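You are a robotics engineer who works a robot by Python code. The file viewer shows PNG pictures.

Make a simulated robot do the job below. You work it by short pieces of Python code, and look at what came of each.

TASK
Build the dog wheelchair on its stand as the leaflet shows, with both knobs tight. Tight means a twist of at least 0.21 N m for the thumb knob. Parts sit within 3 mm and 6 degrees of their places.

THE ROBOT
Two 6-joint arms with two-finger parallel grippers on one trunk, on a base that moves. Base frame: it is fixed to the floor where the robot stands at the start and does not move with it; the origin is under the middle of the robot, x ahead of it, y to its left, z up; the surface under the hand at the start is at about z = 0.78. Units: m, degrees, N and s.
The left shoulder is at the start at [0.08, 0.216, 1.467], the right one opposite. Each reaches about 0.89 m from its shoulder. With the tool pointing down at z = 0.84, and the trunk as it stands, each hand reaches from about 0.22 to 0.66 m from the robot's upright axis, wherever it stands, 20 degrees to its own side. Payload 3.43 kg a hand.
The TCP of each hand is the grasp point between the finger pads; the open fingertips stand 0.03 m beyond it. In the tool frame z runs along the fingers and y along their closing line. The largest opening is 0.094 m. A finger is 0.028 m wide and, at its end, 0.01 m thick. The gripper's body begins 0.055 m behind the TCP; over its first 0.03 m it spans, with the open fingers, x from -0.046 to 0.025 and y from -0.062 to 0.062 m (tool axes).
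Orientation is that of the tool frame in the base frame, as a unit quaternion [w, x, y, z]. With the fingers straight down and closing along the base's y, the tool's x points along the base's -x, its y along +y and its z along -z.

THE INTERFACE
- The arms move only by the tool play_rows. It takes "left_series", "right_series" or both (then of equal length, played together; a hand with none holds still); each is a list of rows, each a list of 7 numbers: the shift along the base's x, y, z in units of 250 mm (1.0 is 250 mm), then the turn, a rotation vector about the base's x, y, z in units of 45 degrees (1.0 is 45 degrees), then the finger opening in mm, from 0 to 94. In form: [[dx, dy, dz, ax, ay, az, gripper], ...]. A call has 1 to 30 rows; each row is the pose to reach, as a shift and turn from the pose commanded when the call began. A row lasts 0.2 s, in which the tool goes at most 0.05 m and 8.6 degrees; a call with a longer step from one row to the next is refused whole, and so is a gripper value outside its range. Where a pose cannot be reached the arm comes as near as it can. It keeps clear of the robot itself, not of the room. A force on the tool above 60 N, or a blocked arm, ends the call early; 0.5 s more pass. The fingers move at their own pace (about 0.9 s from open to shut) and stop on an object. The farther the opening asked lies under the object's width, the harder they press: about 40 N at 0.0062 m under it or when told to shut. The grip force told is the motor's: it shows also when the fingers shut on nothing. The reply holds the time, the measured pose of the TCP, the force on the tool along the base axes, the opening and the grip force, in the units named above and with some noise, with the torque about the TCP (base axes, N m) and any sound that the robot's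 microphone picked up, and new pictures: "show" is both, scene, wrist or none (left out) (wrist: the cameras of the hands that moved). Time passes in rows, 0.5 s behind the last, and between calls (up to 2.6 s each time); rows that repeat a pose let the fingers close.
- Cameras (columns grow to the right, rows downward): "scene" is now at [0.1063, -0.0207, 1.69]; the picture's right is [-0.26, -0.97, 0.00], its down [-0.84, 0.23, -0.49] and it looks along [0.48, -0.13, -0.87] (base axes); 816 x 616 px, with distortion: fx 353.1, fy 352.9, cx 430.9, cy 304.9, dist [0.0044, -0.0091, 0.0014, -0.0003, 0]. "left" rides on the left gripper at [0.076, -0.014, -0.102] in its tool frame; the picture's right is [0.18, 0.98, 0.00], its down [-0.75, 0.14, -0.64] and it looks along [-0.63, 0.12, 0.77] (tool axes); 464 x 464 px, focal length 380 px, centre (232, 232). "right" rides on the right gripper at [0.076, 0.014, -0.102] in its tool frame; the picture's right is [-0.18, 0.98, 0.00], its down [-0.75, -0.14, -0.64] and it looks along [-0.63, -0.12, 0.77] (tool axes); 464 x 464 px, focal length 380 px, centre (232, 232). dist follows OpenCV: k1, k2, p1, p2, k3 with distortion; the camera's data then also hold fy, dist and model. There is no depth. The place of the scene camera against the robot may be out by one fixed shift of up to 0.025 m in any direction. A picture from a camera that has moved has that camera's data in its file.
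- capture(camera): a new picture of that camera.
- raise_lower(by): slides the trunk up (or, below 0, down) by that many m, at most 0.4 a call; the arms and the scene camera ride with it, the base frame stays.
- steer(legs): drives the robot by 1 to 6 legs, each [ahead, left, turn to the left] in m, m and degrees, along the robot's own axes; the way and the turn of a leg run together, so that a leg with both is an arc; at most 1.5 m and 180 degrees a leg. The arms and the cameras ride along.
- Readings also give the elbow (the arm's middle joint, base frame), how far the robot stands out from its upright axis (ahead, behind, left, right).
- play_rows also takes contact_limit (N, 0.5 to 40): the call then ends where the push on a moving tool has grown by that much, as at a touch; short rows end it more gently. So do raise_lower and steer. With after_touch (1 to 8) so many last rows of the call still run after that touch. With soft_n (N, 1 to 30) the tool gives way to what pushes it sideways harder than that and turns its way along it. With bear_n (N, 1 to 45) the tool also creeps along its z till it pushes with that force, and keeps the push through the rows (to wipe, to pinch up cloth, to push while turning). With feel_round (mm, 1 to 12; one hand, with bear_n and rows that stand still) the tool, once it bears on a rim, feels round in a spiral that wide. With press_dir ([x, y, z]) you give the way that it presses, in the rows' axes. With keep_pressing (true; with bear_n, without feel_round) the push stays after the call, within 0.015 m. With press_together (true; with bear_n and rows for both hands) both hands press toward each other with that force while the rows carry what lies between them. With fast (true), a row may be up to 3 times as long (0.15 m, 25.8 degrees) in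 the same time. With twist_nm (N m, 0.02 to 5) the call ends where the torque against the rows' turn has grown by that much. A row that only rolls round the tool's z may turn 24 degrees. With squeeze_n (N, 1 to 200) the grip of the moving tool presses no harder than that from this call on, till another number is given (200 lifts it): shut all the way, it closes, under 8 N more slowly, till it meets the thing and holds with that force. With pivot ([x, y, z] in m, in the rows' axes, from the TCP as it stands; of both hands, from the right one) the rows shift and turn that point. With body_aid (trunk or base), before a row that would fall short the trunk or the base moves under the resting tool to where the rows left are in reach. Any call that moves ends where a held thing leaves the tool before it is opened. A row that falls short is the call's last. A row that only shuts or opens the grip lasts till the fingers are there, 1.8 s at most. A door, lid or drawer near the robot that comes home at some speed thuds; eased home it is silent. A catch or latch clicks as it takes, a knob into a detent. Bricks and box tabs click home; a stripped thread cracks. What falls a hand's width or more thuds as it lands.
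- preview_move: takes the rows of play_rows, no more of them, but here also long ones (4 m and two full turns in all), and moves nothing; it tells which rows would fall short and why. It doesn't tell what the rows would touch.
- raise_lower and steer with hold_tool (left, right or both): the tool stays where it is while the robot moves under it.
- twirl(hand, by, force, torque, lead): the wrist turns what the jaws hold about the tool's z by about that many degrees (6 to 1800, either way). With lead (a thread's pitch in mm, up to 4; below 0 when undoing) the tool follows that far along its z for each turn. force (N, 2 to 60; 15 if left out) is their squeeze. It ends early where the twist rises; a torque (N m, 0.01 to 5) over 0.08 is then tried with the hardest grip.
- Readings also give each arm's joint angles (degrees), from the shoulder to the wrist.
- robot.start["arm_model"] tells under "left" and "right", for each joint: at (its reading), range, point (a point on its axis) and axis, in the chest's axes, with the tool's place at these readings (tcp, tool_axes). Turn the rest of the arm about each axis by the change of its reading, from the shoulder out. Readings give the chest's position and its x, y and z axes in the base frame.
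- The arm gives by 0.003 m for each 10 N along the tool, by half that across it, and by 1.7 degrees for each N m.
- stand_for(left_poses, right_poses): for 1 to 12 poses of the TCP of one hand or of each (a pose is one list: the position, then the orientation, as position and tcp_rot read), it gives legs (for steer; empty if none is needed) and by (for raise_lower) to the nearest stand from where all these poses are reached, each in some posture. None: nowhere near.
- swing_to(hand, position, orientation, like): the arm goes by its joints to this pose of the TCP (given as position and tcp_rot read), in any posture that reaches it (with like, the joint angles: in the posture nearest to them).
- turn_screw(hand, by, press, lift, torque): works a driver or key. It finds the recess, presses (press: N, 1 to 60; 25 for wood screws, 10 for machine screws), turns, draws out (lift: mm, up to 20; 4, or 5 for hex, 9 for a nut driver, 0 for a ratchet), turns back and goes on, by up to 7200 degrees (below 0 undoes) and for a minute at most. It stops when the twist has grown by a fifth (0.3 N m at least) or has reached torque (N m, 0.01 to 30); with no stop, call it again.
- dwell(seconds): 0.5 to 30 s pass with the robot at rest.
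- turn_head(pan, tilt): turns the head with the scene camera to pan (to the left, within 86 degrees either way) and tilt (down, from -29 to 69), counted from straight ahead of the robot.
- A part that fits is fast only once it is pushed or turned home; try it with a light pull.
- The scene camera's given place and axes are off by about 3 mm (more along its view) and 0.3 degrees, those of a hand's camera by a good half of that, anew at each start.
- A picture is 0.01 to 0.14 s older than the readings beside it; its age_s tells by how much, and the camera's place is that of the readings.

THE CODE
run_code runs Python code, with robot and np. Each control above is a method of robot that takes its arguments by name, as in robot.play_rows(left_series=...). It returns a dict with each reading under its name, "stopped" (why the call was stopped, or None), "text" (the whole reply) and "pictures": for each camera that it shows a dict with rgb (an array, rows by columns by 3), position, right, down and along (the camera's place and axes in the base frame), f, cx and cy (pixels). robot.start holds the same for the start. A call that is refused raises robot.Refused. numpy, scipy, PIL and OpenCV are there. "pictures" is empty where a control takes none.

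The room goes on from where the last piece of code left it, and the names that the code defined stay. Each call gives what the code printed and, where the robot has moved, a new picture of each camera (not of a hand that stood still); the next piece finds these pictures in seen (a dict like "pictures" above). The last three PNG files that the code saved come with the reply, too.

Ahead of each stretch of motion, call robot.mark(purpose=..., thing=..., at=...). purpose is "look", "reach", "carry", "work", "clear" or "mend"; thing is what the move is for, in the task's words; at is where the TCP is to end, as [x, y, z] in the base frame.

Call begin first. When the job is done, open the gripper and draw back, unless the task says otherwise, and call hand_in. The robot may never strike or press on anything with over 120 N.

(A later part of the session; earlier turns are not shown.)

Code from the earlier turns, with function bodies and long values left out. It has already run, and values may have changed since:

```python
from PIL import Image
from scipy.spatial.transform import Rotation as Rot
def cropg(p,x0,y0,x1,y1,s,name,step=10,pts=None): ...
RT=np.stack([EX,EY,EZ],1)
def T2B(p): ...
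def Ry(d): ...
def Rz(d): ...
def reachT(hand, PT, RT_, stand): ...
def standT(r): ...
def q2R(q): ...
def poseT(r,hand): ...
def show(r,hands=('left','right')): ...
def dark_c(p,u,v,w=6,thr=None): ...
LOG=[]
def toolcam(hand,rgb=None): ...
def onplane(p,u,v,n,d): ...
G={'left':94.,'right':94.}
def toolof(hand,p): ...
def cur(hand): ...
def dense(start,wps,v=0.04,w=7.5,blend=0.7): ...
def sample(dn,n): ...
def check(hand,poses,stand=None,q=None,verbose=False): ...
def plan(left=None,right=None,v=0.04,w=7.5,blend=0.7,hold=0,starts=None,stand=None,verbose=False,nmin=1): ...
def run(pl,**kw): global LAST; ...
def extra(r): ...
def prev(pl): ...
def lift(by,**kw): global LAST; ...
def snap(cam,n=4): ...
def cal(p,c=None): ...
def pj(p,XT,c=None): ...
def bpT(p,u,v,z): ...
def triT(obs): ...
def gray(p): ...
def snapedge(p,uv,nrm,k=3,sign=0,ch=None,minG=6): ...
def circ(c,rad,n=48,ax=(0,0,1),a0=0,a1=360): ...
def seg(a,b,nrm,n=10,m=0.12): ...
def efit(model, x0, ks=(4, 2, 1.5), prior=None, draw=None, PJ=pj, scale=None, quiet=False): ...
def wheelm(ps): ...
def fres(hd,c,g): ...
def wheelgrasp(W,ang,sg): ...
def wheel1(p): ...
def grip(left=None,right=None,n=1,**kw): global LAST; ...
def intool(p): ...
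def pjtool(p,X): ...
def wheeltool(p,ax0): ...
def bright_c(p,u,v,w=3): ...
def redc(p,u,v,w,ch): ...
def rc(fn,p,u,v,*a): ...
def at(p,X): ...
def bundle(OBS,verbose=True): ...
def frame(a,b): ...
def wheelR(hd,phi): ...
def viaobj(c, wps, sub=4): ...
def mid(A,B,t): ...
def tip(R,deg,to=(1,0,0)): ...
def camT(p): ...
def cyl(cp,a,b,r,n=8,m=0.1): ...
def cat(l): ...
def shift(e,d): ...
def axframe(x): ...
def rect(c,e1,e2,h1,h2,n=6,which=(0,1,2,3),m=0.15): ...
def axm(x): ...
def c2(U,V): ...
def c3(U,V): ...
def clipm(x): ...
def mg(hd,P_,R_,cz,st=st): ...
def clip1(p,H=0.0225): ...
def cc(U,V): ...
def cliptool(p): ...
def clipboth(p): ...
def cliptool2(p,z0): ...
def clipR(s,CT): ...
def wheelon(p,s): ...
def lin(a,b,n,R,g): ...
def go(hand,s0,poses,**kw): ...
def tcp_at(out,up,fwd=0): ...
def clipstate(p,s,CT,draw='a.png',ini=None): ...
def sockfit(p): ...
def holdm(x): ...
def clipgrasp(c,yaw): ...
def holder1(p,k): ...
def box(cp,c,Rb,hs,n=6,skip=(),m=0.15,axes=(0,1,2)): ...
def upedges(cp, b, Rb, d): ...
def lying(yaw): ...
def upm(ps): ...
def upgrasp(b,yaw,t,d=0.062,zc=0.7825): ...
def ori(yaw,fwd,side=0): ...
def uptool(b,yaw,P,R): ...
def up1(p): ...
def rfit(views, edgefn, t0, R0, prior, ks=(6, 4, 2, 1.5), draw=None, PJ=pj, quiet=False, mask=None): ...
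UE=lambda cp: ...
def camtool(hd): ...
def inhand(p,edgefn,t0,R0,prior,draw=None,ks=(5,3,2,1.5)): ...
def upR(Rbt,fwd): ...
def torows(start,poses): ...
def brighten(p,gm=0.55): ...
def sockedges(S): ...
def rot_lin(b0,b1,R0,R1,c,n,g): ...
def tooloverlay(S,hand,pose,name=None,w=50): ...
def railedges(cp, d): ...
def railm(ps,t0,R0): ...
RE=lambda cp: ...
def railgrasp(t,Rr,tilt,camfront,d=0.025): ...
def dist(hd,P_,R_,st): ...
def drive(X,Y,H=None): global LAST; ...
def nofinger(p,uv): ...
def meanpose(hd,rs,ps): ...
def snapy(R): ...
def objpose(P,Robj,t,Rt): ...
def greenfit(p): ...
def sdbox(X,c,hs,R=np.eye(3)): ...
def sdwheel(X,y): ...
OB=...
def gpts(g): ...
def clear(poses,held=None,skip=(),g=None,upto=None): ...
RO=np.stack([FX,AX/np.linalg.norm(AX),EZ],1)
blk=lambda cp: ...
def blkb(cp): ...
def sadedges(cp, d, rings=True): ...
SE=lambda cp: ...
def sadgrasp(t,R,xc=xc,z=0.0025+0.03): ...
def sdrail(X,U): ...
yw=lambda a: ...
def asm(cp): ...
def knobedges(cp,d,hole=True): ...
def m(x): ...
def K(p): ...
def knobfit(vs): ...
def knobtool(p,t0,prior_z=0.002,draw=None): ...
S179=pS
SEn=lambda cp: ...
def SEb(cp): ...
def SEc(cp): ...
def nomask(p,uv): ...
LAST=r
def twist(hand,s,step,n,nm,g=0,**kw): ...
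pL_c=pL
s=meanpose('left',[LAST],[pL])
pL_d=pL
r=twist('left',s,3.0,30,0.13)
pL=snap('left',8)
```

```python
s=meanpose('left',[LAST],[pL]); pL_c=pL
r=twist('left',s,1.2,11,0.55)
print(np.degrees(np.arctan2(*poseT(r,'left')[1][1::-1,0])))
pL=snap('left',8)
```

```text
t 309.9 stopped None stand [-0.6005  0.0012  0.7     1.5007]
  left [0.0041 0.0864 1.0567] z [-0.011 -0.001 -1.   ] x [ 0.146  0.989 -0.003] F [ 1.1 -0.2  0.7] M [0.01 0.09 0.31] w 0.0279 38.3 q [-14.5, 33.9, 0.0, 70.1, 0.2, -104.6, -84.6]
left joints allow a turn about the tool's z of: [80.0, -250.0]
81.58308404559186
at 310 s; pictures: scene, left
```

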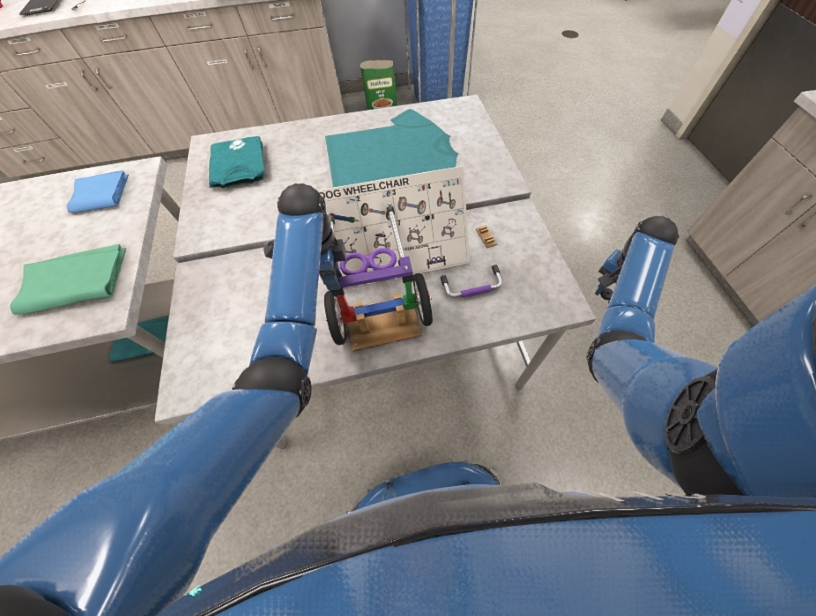

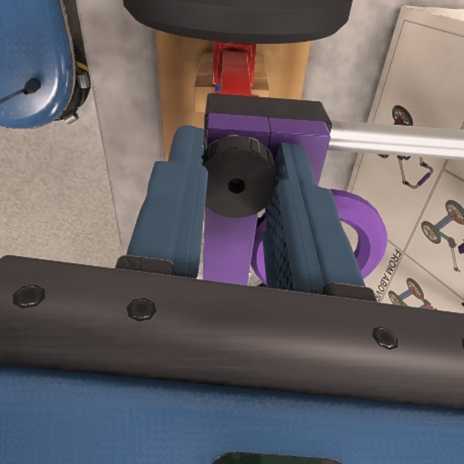

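```python
s=meanpose('left',[LAST],[pL]); pS_c=snap('scene',8); pL_c=pL
Rr=Rz(0.8)@s[1]
robot.mark(purpose='mend',thing='red upright',at=list(map(float,T2B(s[0]+[0,0,0.010]))))
ps=[(s[0],Rr,0)]+[(s[0]+[0.0005,0,z],Rr,0) for z in (0.0015,0.003,0.005,0.007,0.009,0.011,0.012,0.012,0.012)]
r=go('left',s,ps,contact_limit=7); print(r.get('left_mean force'))
pL=snap('left',8); pS=snap('scene',8)
Image.fromarray(np.hstack([cropg(pS_c,315,240,440,350,6,None,step=20),cropg(pS,315,240,440,350,6,None,step=20)])).save('b.png')
```

```text
t 312.0 stopped None stand [-0.6005  0.0012  0.7     1.5007]
  left [0.0055 0.0856 1.0663] z [-0.012  0.002 -1.   ] x [ 0.14  0.99 -0.  ] F [-0.3  0.2 -2. ] M [0.19 0.16 0.02] w 0.0279 37.6 q [-14.7, 34.4, 0.0, 71.1, 0.0, -106.3, -84.2]
left joints allow a turn about the tool's z of: [80.0, -250.0]
[-0.19, 0.84, -2.25]
at 312 s; pictures: scene, left, b.png
```

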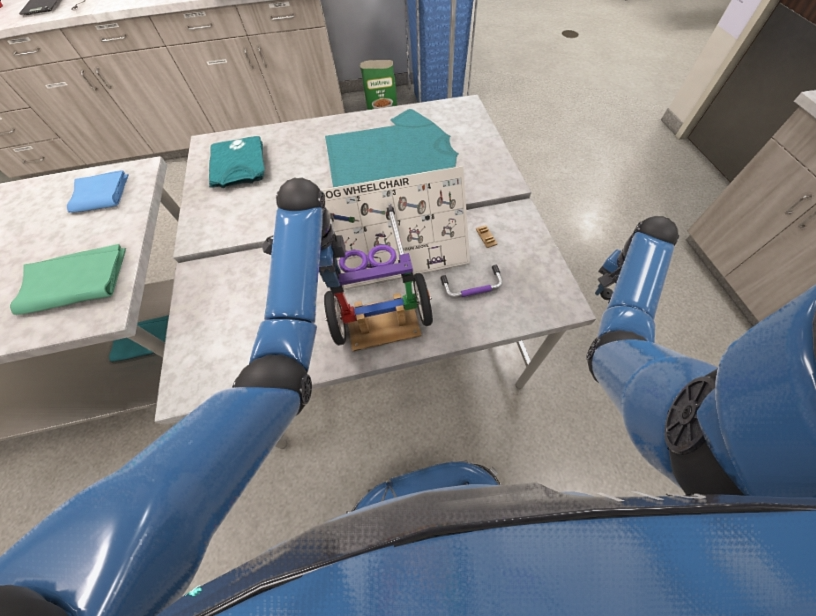

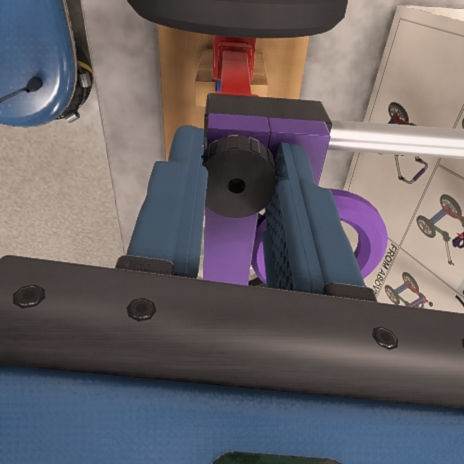

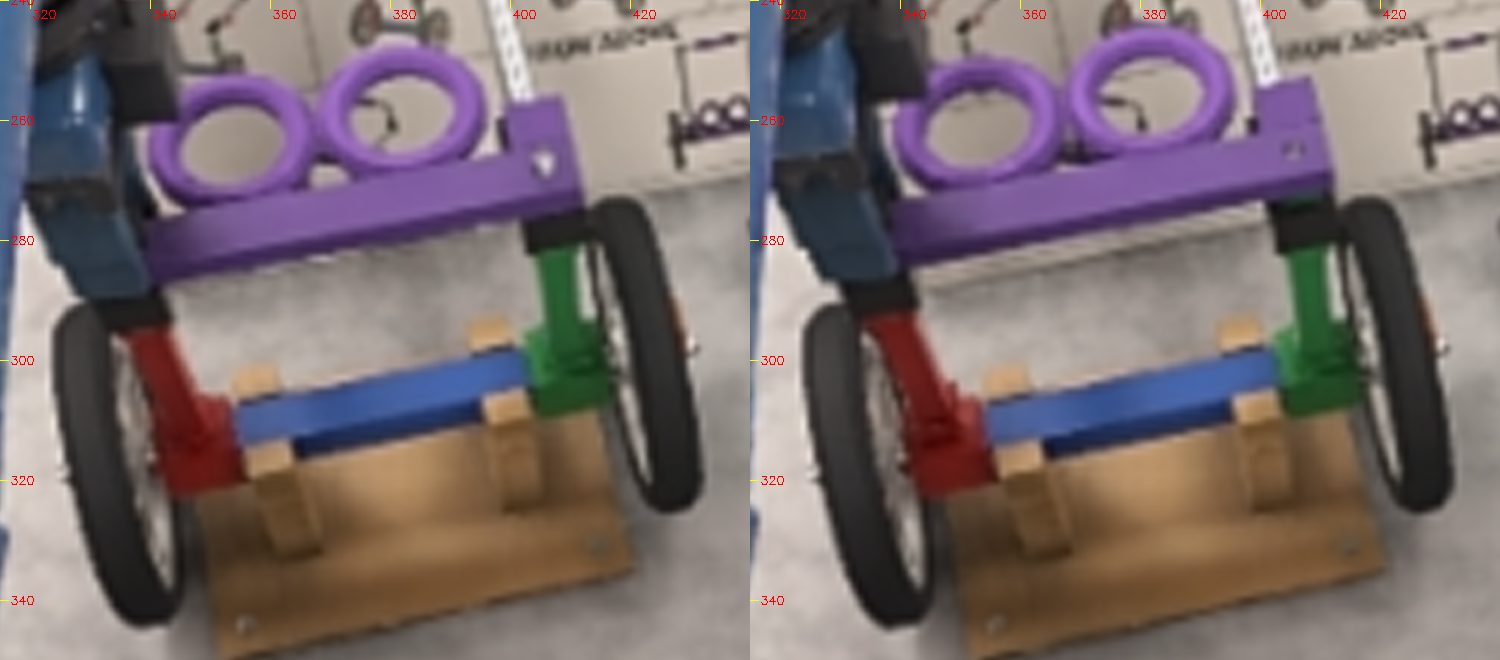

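```python
s=meanpose('left',[LAST],[pL])
robot.mark(purpose='mend',thing='red upright',at=list(map(float,T2B(s[0]-[0,0,0.0095]))))
ps=[(s[0]+[-0.0005*min(1,z/0.01),0,-z],s[1],0) for z in np.arange(0.002,0.0185,0.002)]; ps+=[ps[-1]]*2
r=go('left',s,ps,contact_limit=16); print(r.get('left_mean force'))
pL=snap('left',8); pS=snap('scene',8)
```

```text
t 314.4 stopped None stand [-0.6005  0.0012  0.7     1.5017]
  left [0.0047 0.0871 1.0558] z [-0.008 -0.001 -1.   ] x [ 0.139  0.99  -0.002] F [-1.4 -0.6 13.5] M [0.12 0.25 0.01] w 0.0284 38.3 q [-14.4, 34.1, 0.0, 69.6, 0.2, -104.2, -84.3]
left joints allow a turn about the tool's z of: [80.0, -250.0] | heard: snap
[-1.65, 0.56, 13.47]
at 314 s; pictures: scene, left
```

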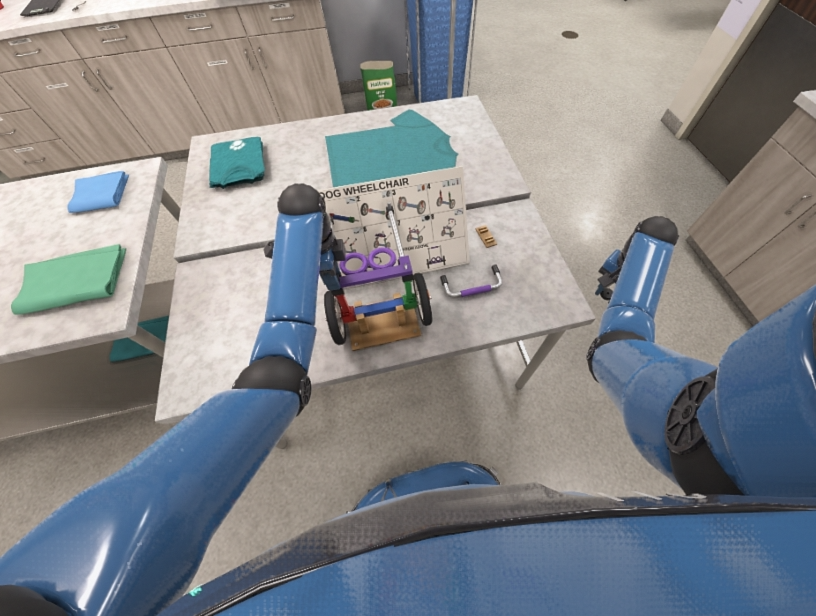

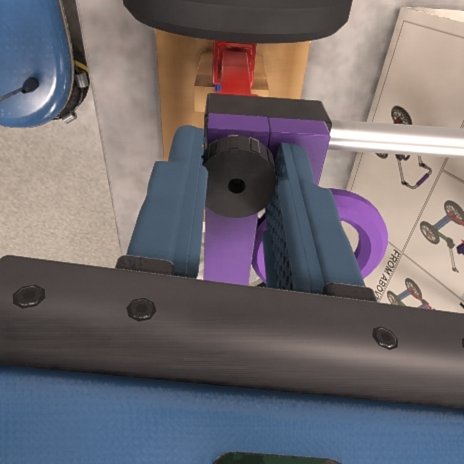

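```python
s=meanpose('left',[LAST],[pL]); P_=s[0]; sc=(P_+[-0.0004,0,-0.0055],s[1])
OB['Lknob']=lambda X:sdbox(X,[0.006,0.0865,1.033],[0.016,0.016,0.009])
RLpark=ori(-45,8)
G['left']=46
pl=plan(left=[(P_+[0,0,0.028],s[1],46,0.02),(P_+[0.003,0.04,0.036],s[1],46,0.03),(np.array([0.0,0.29,1.07]),RLpark,46)],starts={'left':s}); prev(pl); clear(pl['left'][1][2:])
G['left']=0
robot.mark(purpose='clear',thing='left thumb knob',at=list(map(float,T2B(pl['left'][1][-1][0]))))
r=go('left',sc,[(P_,s[1],0),(P_,s[1],46)]+pl['left'][1])
pS=snap('scene',8)
t_,R_=rfit([(pS,camT(pS))],SEb,[0.0065,0.001,1.0115],RO@Ry(1),[0.003,0.003,1e-5,1e-4,1e-4,0.02],ks=(2,1.5,1.5),draw='a.png'); print(t_)
t0_,R0_=rfit([(S179,camT(S179))],SEb,[0.0065,0.001,1.0115],RO@Ry(1),[0.003,0.003,1e-5,1e-4,1e-4,0.02],ks=(2,1.5,1.5)); print(t0_)
```

```text
check left rows 12 min margin 4.3 max step 4.7 elbow z 1.19 unreach [] end q [   8.   26.    0.   86.    1. -103.  -53.]
every row is in reach
 clearance {('hand', 'redstud'): (0.0272, 0), ('hand', 'Lknob'): (0.0154, 0)}
t 318.1 stopped None stand [-0.6005  0.0012  0.7     1.5012]
  left [-0.0005  0.2882  1.0678] z [ 0.137  0.001 -0.991] x [-0.7    0.708 -0.096] F [ 0.1 -0.7 -0.1] M [ 0.    0.   -0.01] w 0.0459 0.0 q [7.3, 26.5, 0.0, 84.5, 1.2, -103.1, -52.8]
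left joints allow a turn about the tool's z of: [120.0, -220.0]
  fit n 87 median|res| 0.16
  shift mm [-1.2  1.  -0. ] turn deg [ 0.   0.  -0.2]
[0.0053 0.002  1.0115]
  fit n 92 median|res| 0.08
  shift mm [ 0.4 -0.6 -0. ] turn deg [-0.    0.   -0.13]
[0.0069 0.0004 1.0115]
at 318 s; pictures: scene, left, a.png
```

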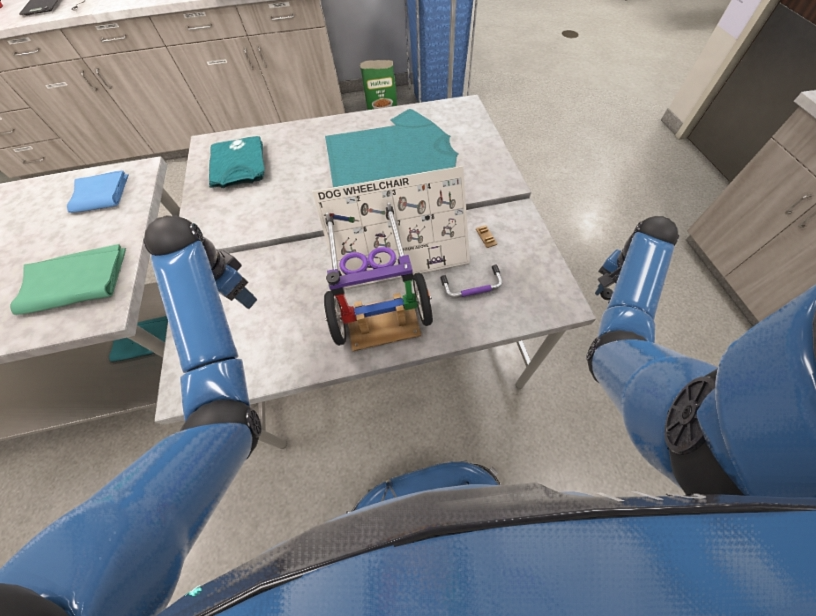

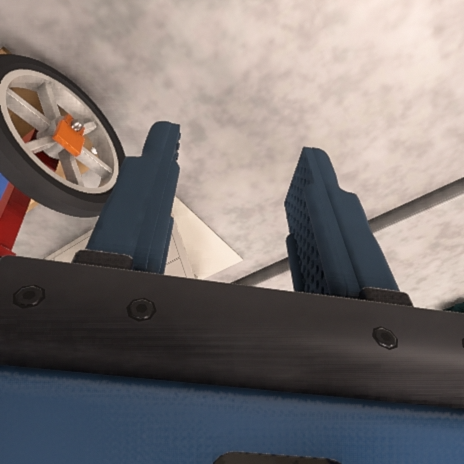

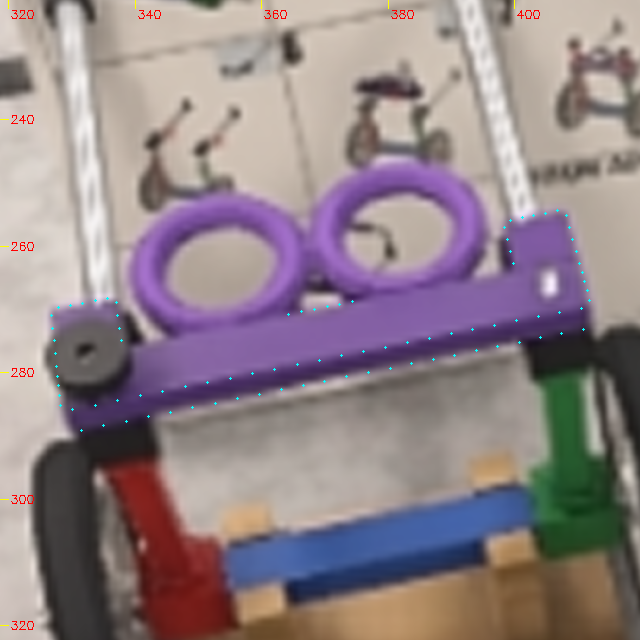

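```python
TG=np.array([0.0044,-0.0835]); pR=snap('right'); sR=meanpose('right',[LAST],[pR])
Rk2=Ry(0.6)@ori(90,0)
yw=lambda t: mid(sR[1],Rk2,t)
pl=plan(right=[(np.array([-0.06,-0.36,1.03]),yw(0.45),0),(np.array([0.0,-0.17,1.082]),yw(0.88),0),(np.array([0.0044,-0.085,1.084]),Rk2,0,0.03),(np.r_[TG+[0,0.015],1.079],Rk2,0,0.015)],starts={'right':sR},w=8.2); prev(pl); clear(pl['right'][1],np.array([[0,0,0.033]]),g=28)
print(len(pl['right'][1]), reachT('right',np.r_[TG,1.06],Rk2,standT(LAST)))
```

```text
check right rows 22 min margin 3.1 max step 5.3 elbow z 1.18 unreach [] end q [ -15.   34.    0.   75.    0. -109.  -75.]
every row is in reach
 clearance {('hand', 'greenstud'): (0.0162, 21), ('hand', 'saddle'): (0.0247, 21), ('held', 'greenstud'): (0.0129, 20), ('held', 'saddle'): (0.022, 21)}
22 [(np.float64(8.7), array([ -13.,   32.,    0.,   73.,    0., -106.,  -76.])), (np.float64(-15.8), array([ -13.,   32.,    0.,   73., -180.,  106.,  104.]))]
at 318 s; pictures: scene
```

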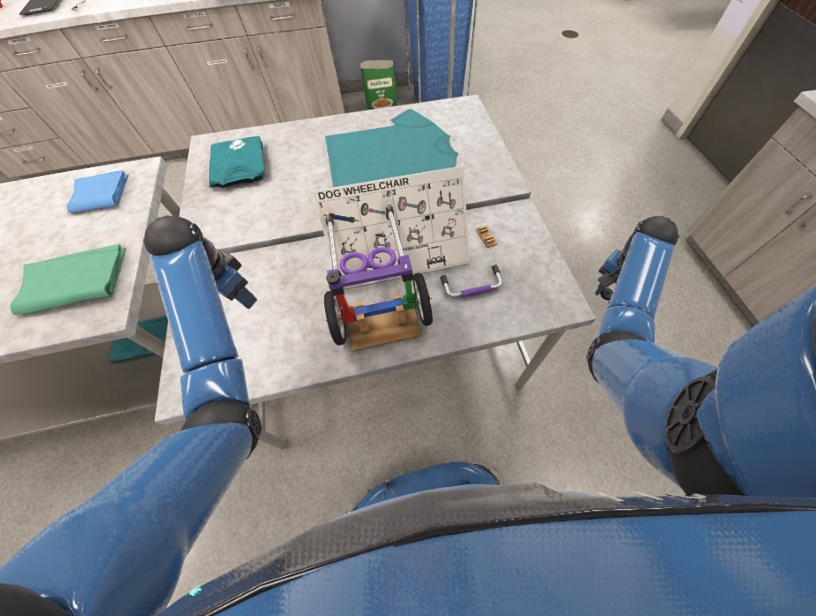

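```python
robot.mark(purpose='carry',thing='right thumb knob',at=list(map(float,T2B([*TG,1.061]))))
r=run(pl)
pR=snap('right',8); pS=snap('scene')
cropg(brighten(pR,0.7),160,50,320,230,5,'b.png',pts=pj(pR,np.array([[*TG,1.0375],[*TG,1.025]])))
t_,R_=rfit([(brighten(pR,0.7),camT(pR))],SEc,[0.0053,0.002,1.0115],RO@Ry(0.7),[0.003,0.003,0.002,1e-4,1e-4,0.01],ks=(5,4,3,2,1.5),draw='a.png',mask=nomask); print(t_)
Pc,Rc_=toolof('right',pR); print(Pc,poseT(LAST,'right')[0])
```

```text
t 322.8 stopped None stand [-0.6005  0.0012  0.7     1.5012]
  right [ 0.0045 -0.0685  1.0782] z [-0.013 -0.001 -1.   ] x [-0.    -1.     0.001] F [ 0.9  2.1 -0.6] M [0.01 0.03 0.02] w 0.0286 40.1 q [-14.6, 34.2, 0.0, 73.7, 0.1, -108.6, -74.5]
right joints allow a turn about the tool's z of: [240.0, -90.0]
  fit n 50 median|res| 0.17
  shift mm [ 0.2  1.9 -0.3] turn deg [-0.    0.   -0.51]
[0.0055 0.0039 1.0112]
[ 0.0047 -0.0669  1.0795] [ 0.0045 -0.0685  1.0782]
at 323 s; pictures: scene, right, b.png, a.png
```

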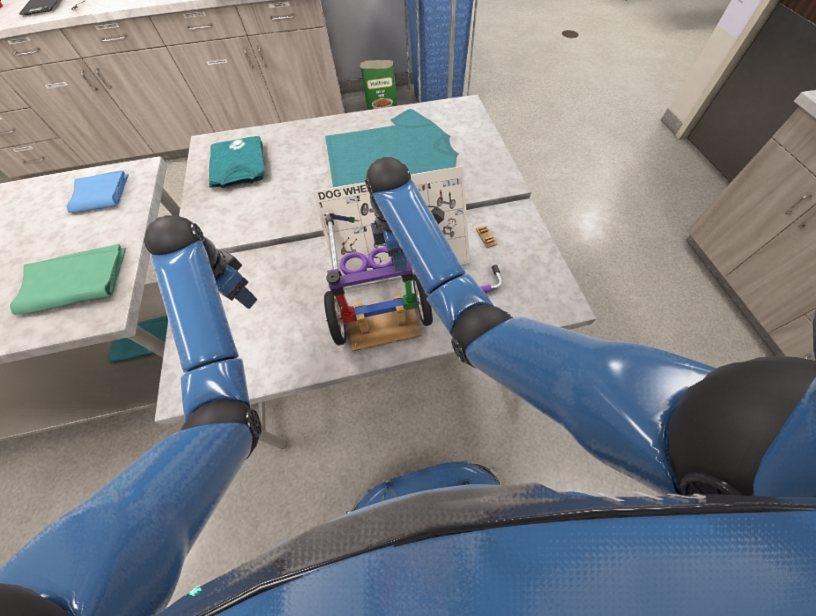

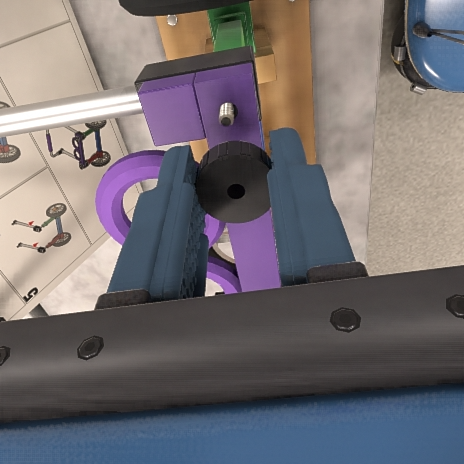

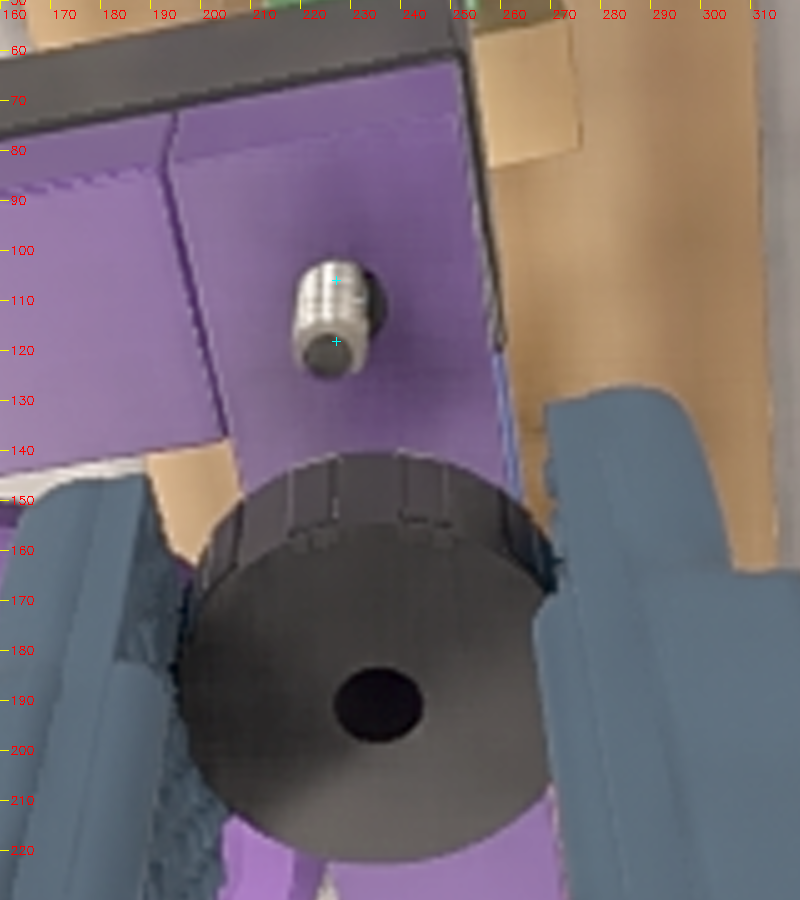

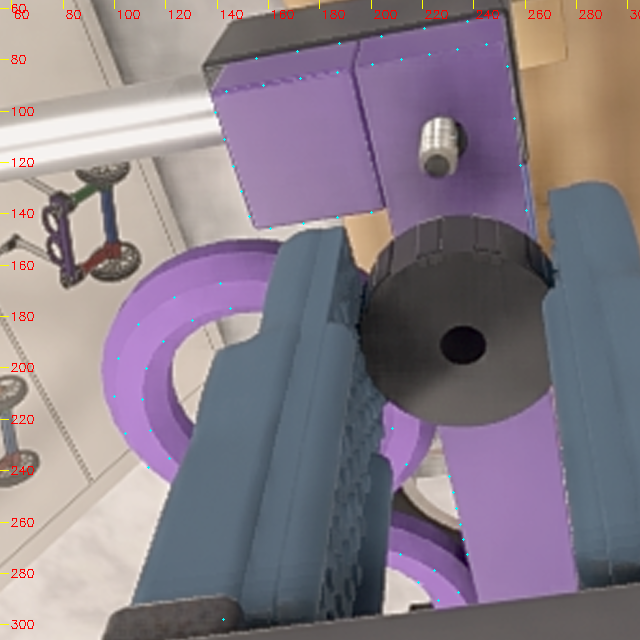

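```python
u,v=dark_c(pR,225.6,121,5); tp_=bpT(pR,u,v-0.3,t_[2]+0.0257); print(u,v,tp_)
kt=knobtool(pR,np.array([0,0,0.016]),0.0002); ck=np.array([kt[0],kt[1],0.033]); b0=Pc+Rc_@ck; print(kt,b0)
tg=tp_[:2]
ps=rot_lin(b0,np.r_[tg+[0,0.003],1.0435],Rc_,Rc_,ck,3,0)+rot_lin(np.r_[tg+[0,0.003],1.0435],np.r_[tg,1.0415],Rc_,Rc_,ck,1,0)+rot_lin(np.r_[tg,1.0415],np.r_[tg-[0.0002,0],1.0245],Rc_,Rc_,ck,12,0)
r=go('right',(Pc,Rc_),ps,contact_limit=4)
P_,R_=poseT(r,'right'); print('knob bottom',P_+R_@ck)
pR=snap('right'); cropg(brighten(pR,0.7),160,80,320,240,5,'a.png'); a,b=toolof('right',pR); print(a+b@ck)
```

```text
225.70043391188253 122.06024699599465 [ 0.0053 -0.0819  1.0369]
  fit n 43 median|res| 0.29
[-0.0006 -0.0001  0.0159  0.015 ] [ 0.0043 -0.0663  1.0466]
t 326.4 stopped stopped in row 16 (right hand): the force on the tool changed by as much as was asked; the commanded pose now lies on the row's line, as far along as the tool got stand [-0.6005  0.0012  0.7     1.5012]
  right [ 0.0043 -0.0849  1.0621] z [-0.018 -0.002 -1.   ] x [-0.002 -1.     0.002] F [-1.  -0.3  1.1] M [-0.02  0.15 -0.02] w 0.0286 40.6 q [-13.0, 33.3, 0.0, 72.1, 0.1, -106.3, -76.0]
right joints allow a turn about the tool's z of: [240.0, -90.0] | stopped in row 16 (right hand): the force on the tool changed by as much as was asked; the commanded pose now lies on the row's line, as far along as the tool got
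knob bottom [ 0.0038 -0.0844  1.0291]
[ 0.0043 -0.0826  1.0294]
at 326 s; pictures: scene, right, a.png
```

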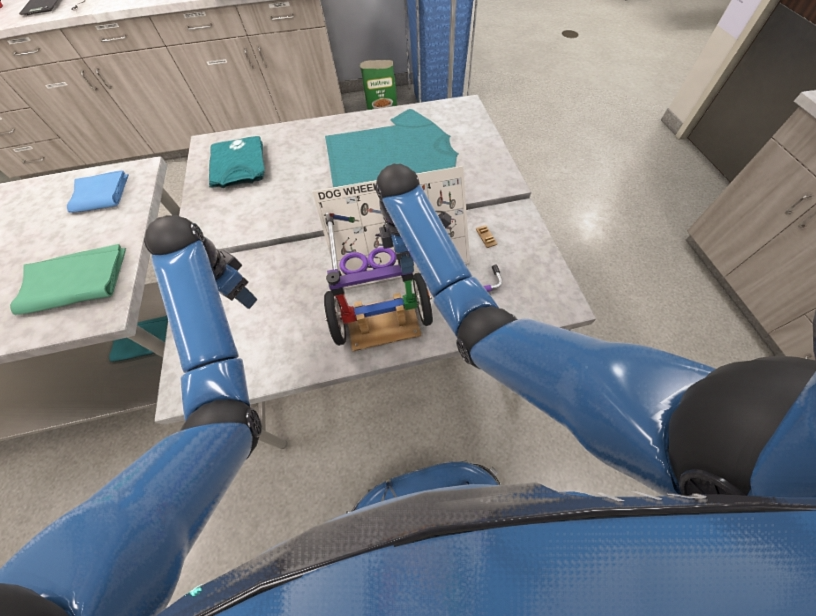

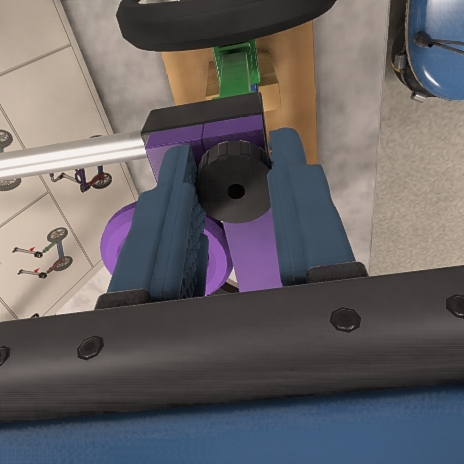

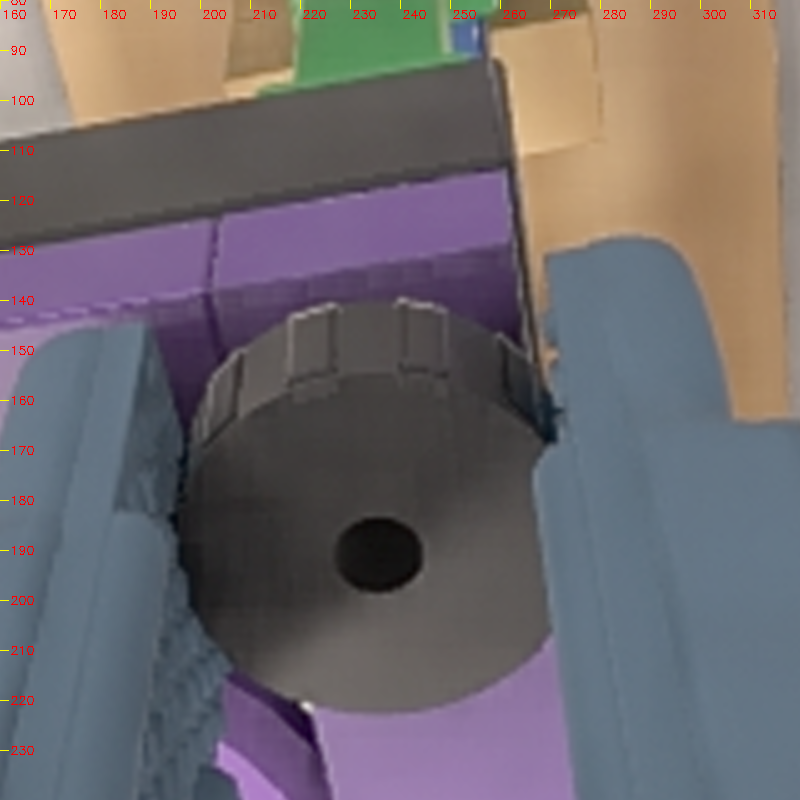

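```python
axk=np.array([-0.013,-0.001,-1.0]); axk/=np.linalg.norm(axk); axB=RT@axk
def rollrow(a,g,dz=0): return list(map(float,np.r_[axB*dz/0.25,axB*a/45,g]))
def play(**kw):
    global LAST
    r=robot.play_rows(**kw); LAST=r; LOG.append(r); show(r,['right']); print('   ',extra(r)); return r
def turn_stroke(n=10,nm=0.12): return play(right_series=[rollrow(23.5*i,0) for i in range(1,n+1)],twist_nm=nm,squeeze_n=14)
def regrip(a,dz):
    angs=list(np.linspace(0,a-7,int(np.ceil((a-7)/23.5))+1)[1:])
    return play(right_series=[rollrow(0,40)]+[rollrow(-x,40) for x in angs]+[rollrow(-a,40,dz),rollrow(-a,0,dz)],squeeze_n=14)
robot.mark(purpose='work',thing='right thumb knob',at=list(map(float,T2B(P_-[0,0,0.004]))))
r=turn_stroke()
pR=snap('right'); print(knobtool(pR,np.array([0,0,0.016]),0.0002))
```

```text
t 328.8 stopped None stand [-0.6005  0.0012  0.7     1.5001]
  right [ 0.0056 -0.082   1.0604] z [-0.012  0.005 -1.   ] x [ 0.817  0.577 -0.007] F [ 0.3  1.6 -2. ] M [0.02 0.02 0.02] w 0.0286 16.0 q [-12.9, 33.2, 0.0, 72.2, 0.5, -106.0, 158.6]
    right joints allow a turn about the tool's z of: [10.0, -330.0]
  fit n 44 median|res| 0.21
[-0.0004 -0.0002  0.0159  0.0151]
at 329 s; pictures: scene, right
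```

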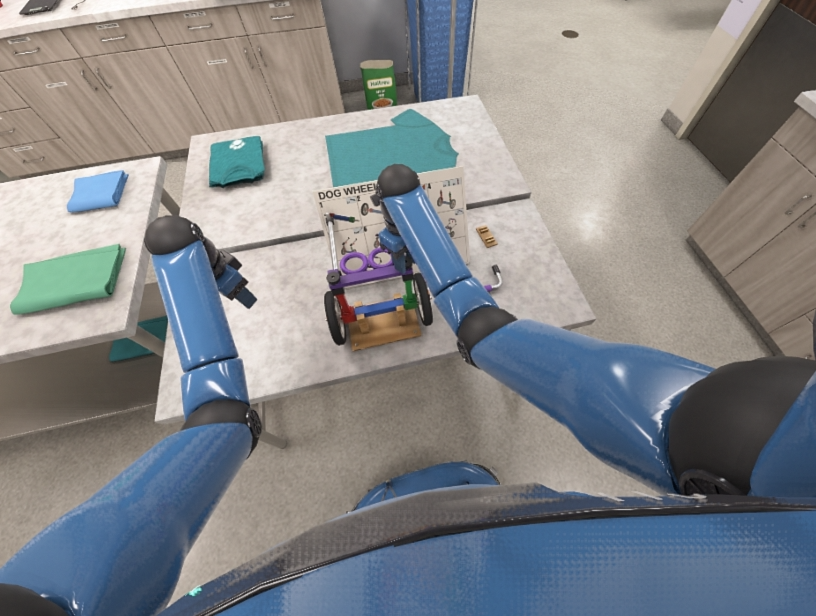

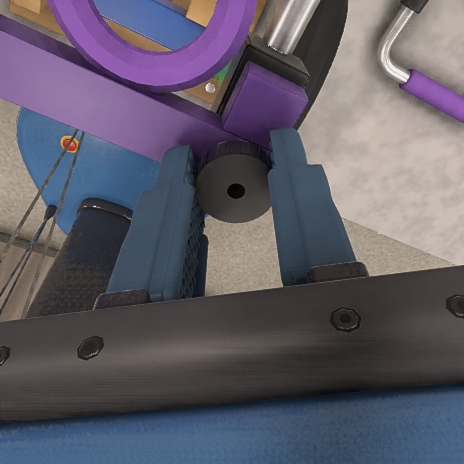

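```python
tot=235
for k in range(4):
    r=regrip(235,0.00066)
    if r['stopped'] or 'heard' in r['text']: break
    r=turn_stroke(); tot+=235
    if r['stopped'] or 'heard' in r['text'] or np.linalg.norm(r['right_ft_force'][:2])>4: break
print(tot)
pR=snap('right'); print(knobtool(pR,np.array([0,0,0.016]),0.0002), toolof('right',pR)[0])
```

```text
t 333.4 stopped None stand [-0.6005  0.0012  0.7     1.5001]
  right [ 0.0063 -0.084   1.0595] z [-0.014  0.    -1.   ] x [ 0.005 -1.    -0.   ] F [-0.3 -0.1  0.3] M [-0.02 -0.03  0.03] w 0.0283 11.9 q [-13.0, 33.1, 0.0, 72.0, 0.2, -105.9, -76.4]
    right joints allow a turn about the tool's z of: [240.0, -90.0]
t 335.9 stopped None stand [-0.6005  0.0012  0.7     1.5001]
  right [ 0.0052 -0.0827  1.0586] z [-0.018  0.004 -1.   ] x [ 0.822  0.57  -0.012] F [1.2 2.6 0.4] M [-0.1 -0.1  0. ] w 0.0283 11.2 q [-12.9, 33.2, 0.0, 71.8, 0.4, -105.9, 159.1]
    right joints allow a turn about the tool's z of: [10.0, -330.0]
t 340.5 stopped None stand [-0.6005  0.0012  0.7     1.5006]
  right [ 0.0057 -0.0837  1.0589] z [-0.013  0.002 -1.   ] x [-0.002 -1.    -0.002] F [-1.1 -0.3  1. ] M [-0.02 -0.02 -0.02] w 0.0289 11.9 q [-12.9, 33.1, 0.0, 71.9, 0.3, -105.7, -76.1]
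    right joints allow a turn about the tool's z of: [240.0, -90.0]
t 343.2 stopped None stand [-0.6005  0.0012  0.7     1.5002]
  right [ 0.0064 -0.084   1.0579] z [-0.018 -0.    -1.   ] x [ 0.818  0.575 -0.015] F [-0.4  0.9 -2.6] M [-0.03 -0.03  0.05] w 0.0285 11.3 q [-13.0, 33.3, 0.0, 71.6, 0.3, -105.6, 158.9]
    right joints allow a turn about the tool's z of: [10.0, -330.0]
t 348.0 stopped None stand [-0.6005  0.0012  0.7     1.5002]
  right [ 0.0048 -0.0847  1.058 ] z [-0.009  0.004 -1.   ] x [ 0.004 -1.    -0.004] F [ 0.6  0.3 -0.5] M [-0.   -0.11  0.04] w 0.0292 11.7 q [-12.9, 32.8, 0.0, 72.4, 0.4, -105.8, -76.4]
    right joints allow a turn about the tool's z of: [240.0, -90.0]
t 350.5 stopped None stand [-0.6005  0.0012  0.7     1.5002]
  right [ 0.0057 -0.0827  1.0567] z [-0.012  0.001 -1.   ] x [ 0.823  0.568 -0.009] F [-0.2 -0.9 -0.1] M [ 0.   -0.06  0.02] w 0.0289 11.3 q [-13.1, 33.1, 0.0, 71.8, 0.2, -105.6, 159.3]
    right joints allow a turn about the tool's z of: [10.0, -330.0]
t 355.5 stopped None stand [-0.6005  0.0012  0.7     1.5026]
  right [ 0.0054 -0.0833  1.0567] z [-0.012  0.004 -1.   ] x [-0.    -1.    -0.004] F [-1.4 -0.9  0.3] M [-0.01  0.04  0.01] w 0.0291 11.6 q [-13.0, 33.0, 0.0, 72.0, 0.2, -105.5, -76.0]
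    right joints allow a turn about the tool's z of: [240.0, -90.0]
t 358.1 stopped None stand [-0.6005  0.0012  0.7     1.5026]
  right [ 0.0048 -0.084   1.0583] z [-0.014  0.002 -1.   ] x [ 0.822  0.57  -0.011] F [-1.1  0.2  1. ] M [-0.07 -0.02 -0.02] w 0.0291 12.0 q [-13.0, 33.2, 0.0, 71.5, 0.2, -105.6, 159.0]
    right joints allow a turn about the tool's z of: [10.0, -330.0]
1175
  fit n 47 median|res| 0.21
[ 0.0001 -0.0002  0.0159  0.0151] [ 0.0057 -0.0831  1.0584]
at 358 s; pictures: scene, right
```

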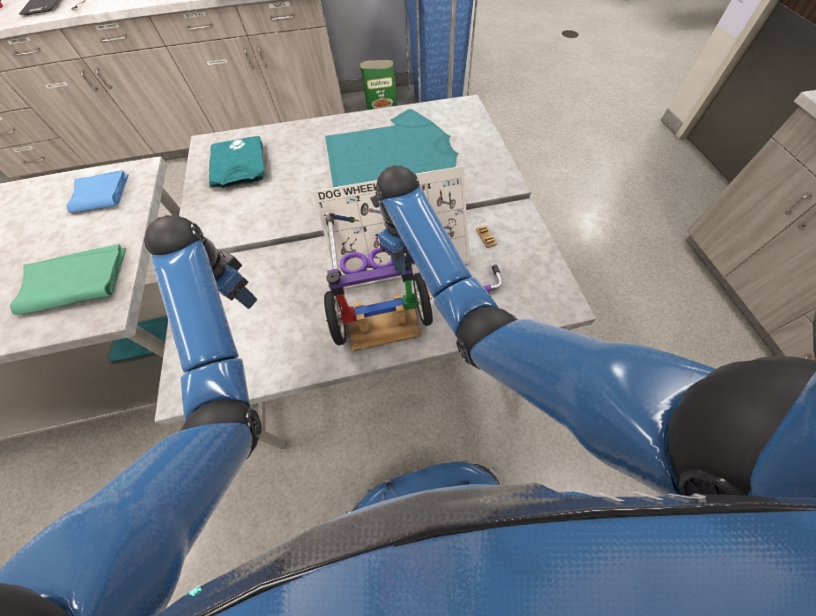

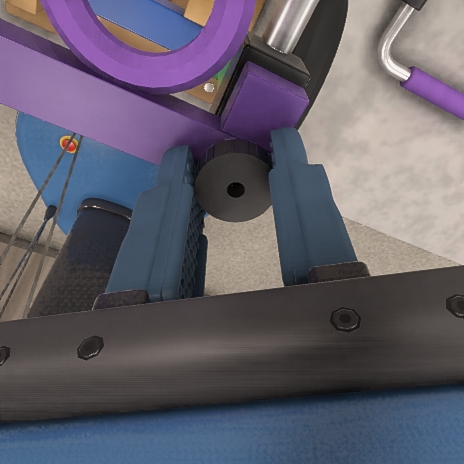

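```python
r=regrip(235,0.0006)
r=turn_stroke(nm=0.10); tot+=235
pR=snap('right'); print(knobtool(pR,np.array([0,0,0.016]),0.0002), toolof('right',pR)[0])
```

```text
t 362.9 stopped None stand [-0.6005  0.0012  0.7     1.5026]
  right [ 0.0051 -0.083   1.056 ] z [-0.013 -0.005 -1.   ] x [ 0.005 -1.     0.005] F [-2.7  0.3 -0.2] M [0.01 0.24 0.02] w 0.0291 11.9 q [-13.1, 33.2, 0.0, 71.3, -0.1, -105.2, -76.3]
    right joints allow a turn about the tool's z of: [240.0, -90.0]
t 365.7 stopped None stand [-0.6005  0.0012  0.7     1.5026]
  right [ 0.0051 -0.083   1.0557] z [-0.017  0.002 -1.   ] x [ 0.819  0.573 -0.013] F [-1.9 -0.1  0.4] M [0.   0.17 0.07] w 0.0291 11.6 q [-13.0, 33.1, 0.0, 71.4, 0.3, -105.4, 158.9]
    right joints allow a turn about the tool's z of: [10.0, -330.0]
  fit n 46 median|res| 0.24
[-0.0005 -0.0004  0.0159  0.0153] [ 0.0046 -0.0838  1.0569]
at 366 s; pictures: scene
```

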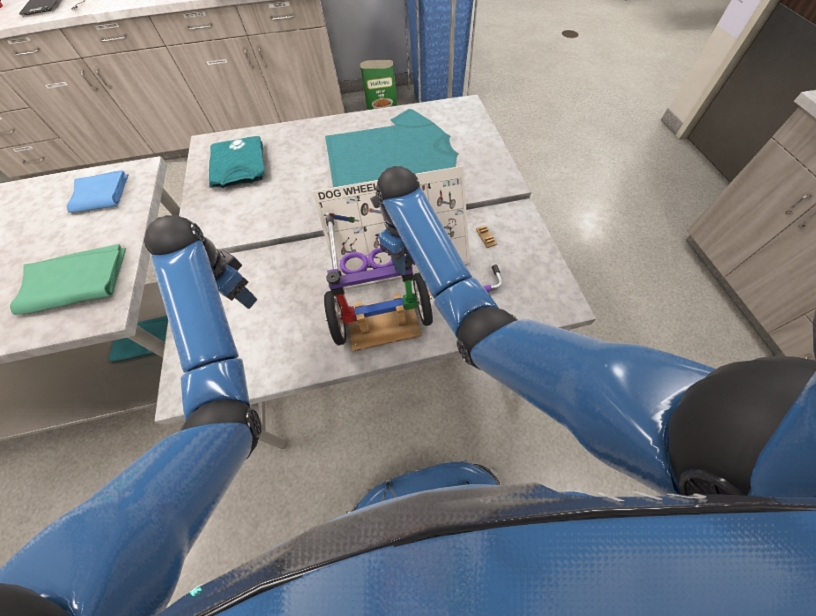

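```python
a=235; angs=list(np.linspace(0,a-7,11)[1:]); dB=RT@np.array([-0.001,0,0])/0.25
def rr(a,g,dz=0): x=rollrow(a,g,dz); x[:3]=list(map(float,np.array(x[:3])+dB)); return x
r=play(right_series=[rollrow(0,40)]+[rollrow(-x,40) for x in angs]+[rr(-a,40),rr(-a,0)],squeeze_n=28)
pR_c=snap('right'); print(knobtool(pR_c,np.array([0,0,0.016]),0.0002))
r=play(right_series=[rollrow(4*i,0,min(i,4)*0.0005) for i in range(1,31)],twist_nm=0.24)
pR=snap('right')
Image.fromarray(np.hstack([cropg(brighten(p,0.6),180,100,300,230,4.5,None,step=20) for p in (pR_c,pR)])).save('a.png')
```

```text
t 371.4 stopped None stand [-0.6005  0.0012  0.7     1.5005]
  right [ 0.0048 -0.0835  1.0558] z [-0.014 -0.003 -1.   ] x [-0.002 -1.     0.003] F [ 0.  -0.6  0.1] M [-0.01 -0.06  0.01] w 0.0285 24.3 q [-13.1, 32.9, 0.0, 71.8, 0.0, -105.5, -76.0]
    right joints allow a turn about the tool's z of: [240.0, -90.0]
  fit n 43 median|res| 0.25
[-0.0012 -0.0002  0.0159  0.0152]
t 378.5 stopped stopped in row 25 (right hand): the torque grew by the amount asked; the commanded pose is now the measured one stand [-0.6005  0.0012  0.7     1.5004]
  right [ 0.0046 -0.0828  1.0555] z [-0.017 -0.01  -1.   ] x [-0.997  0.078  0.016] F [-0.5  0.1  1.4] M [ 0.03  0.02 -0.17] w 0.0285 22.5 q [-13.2, 33.2, 0.0, 71.2, -0.3, -105.5, 18.4]
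    right joints allow a turn about the tool's z of: [150.0, -190.0] | stopped in row 25 (right hand): the torque grew by the amount asked; the commanded pose is now the measured one
at 378 s; pictures: scene, right, a.png
```

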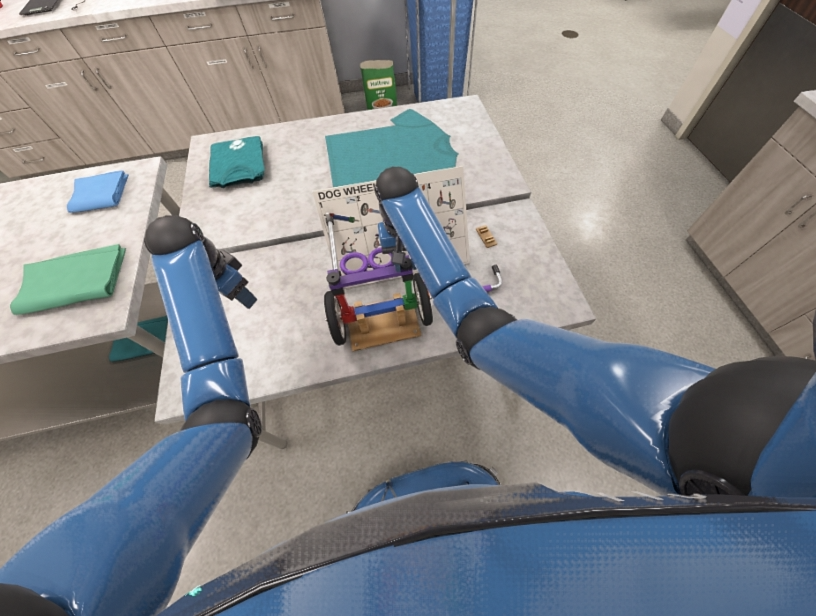

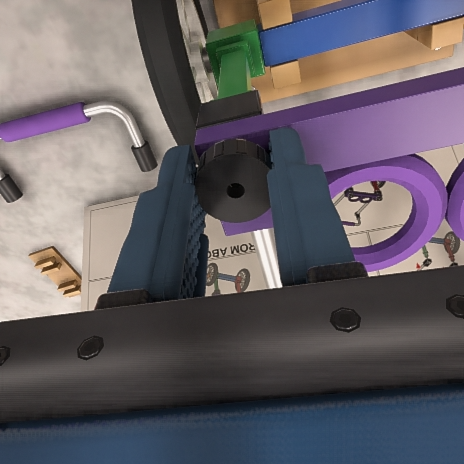

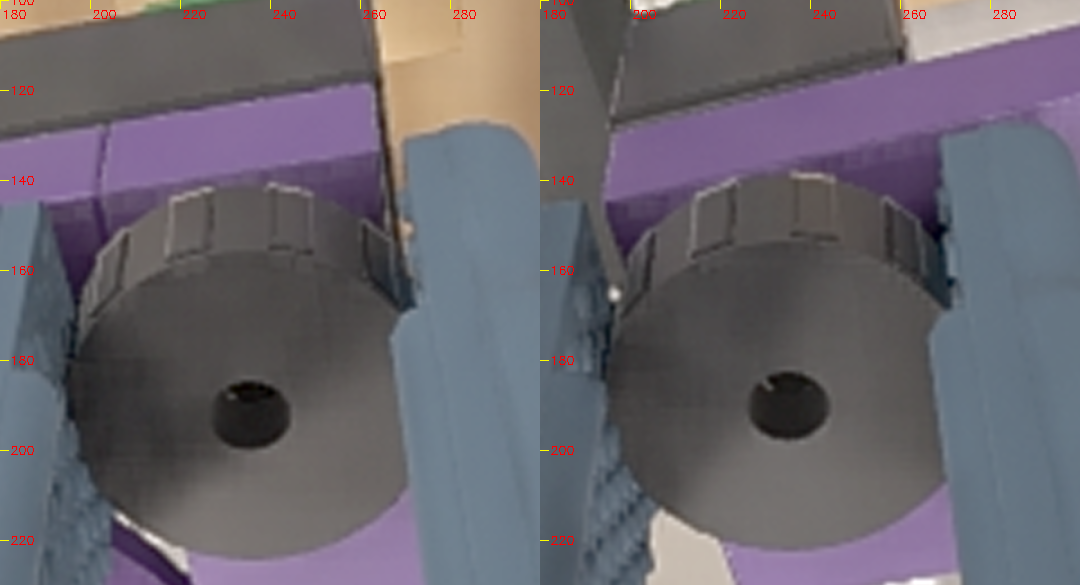

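```python
axk=poseT(LAST,'right')[1][:,2]; axB=RT@axk; pR_c=pR
r=play(right_series=[rollrow(1.6*i,0) for i in range(1,16)],twist_nm=0.58,squeeze_n=33)
pR=snap('right')
Image.fromarray(np.hstack([cropg(brighten(p,0.6),180,100,300,230,4.5,None,step=20) for p in (pR_c,pR)])).save('a.png')
```

```text
t 382.1 stopped None stand [-0.6005  0.0012  0.7     1.5005]
  right [ 0.0047 -0.0829  1.0555] z [-0.019 -0.011 -1.   ] x [-0.888  0.46   0.012] F [-0.7 -1.   2.5] M [-0.01 -0.    0.28] w 0.0284 32.1 q [-13.2, 33.3, 0.0, 70.9, -0.4, -105.4, 41.4]
    right joints allow a turn about the tool's z of: [130.0, -210.0]
at 382 s; pictures: scene, right, a.png
```

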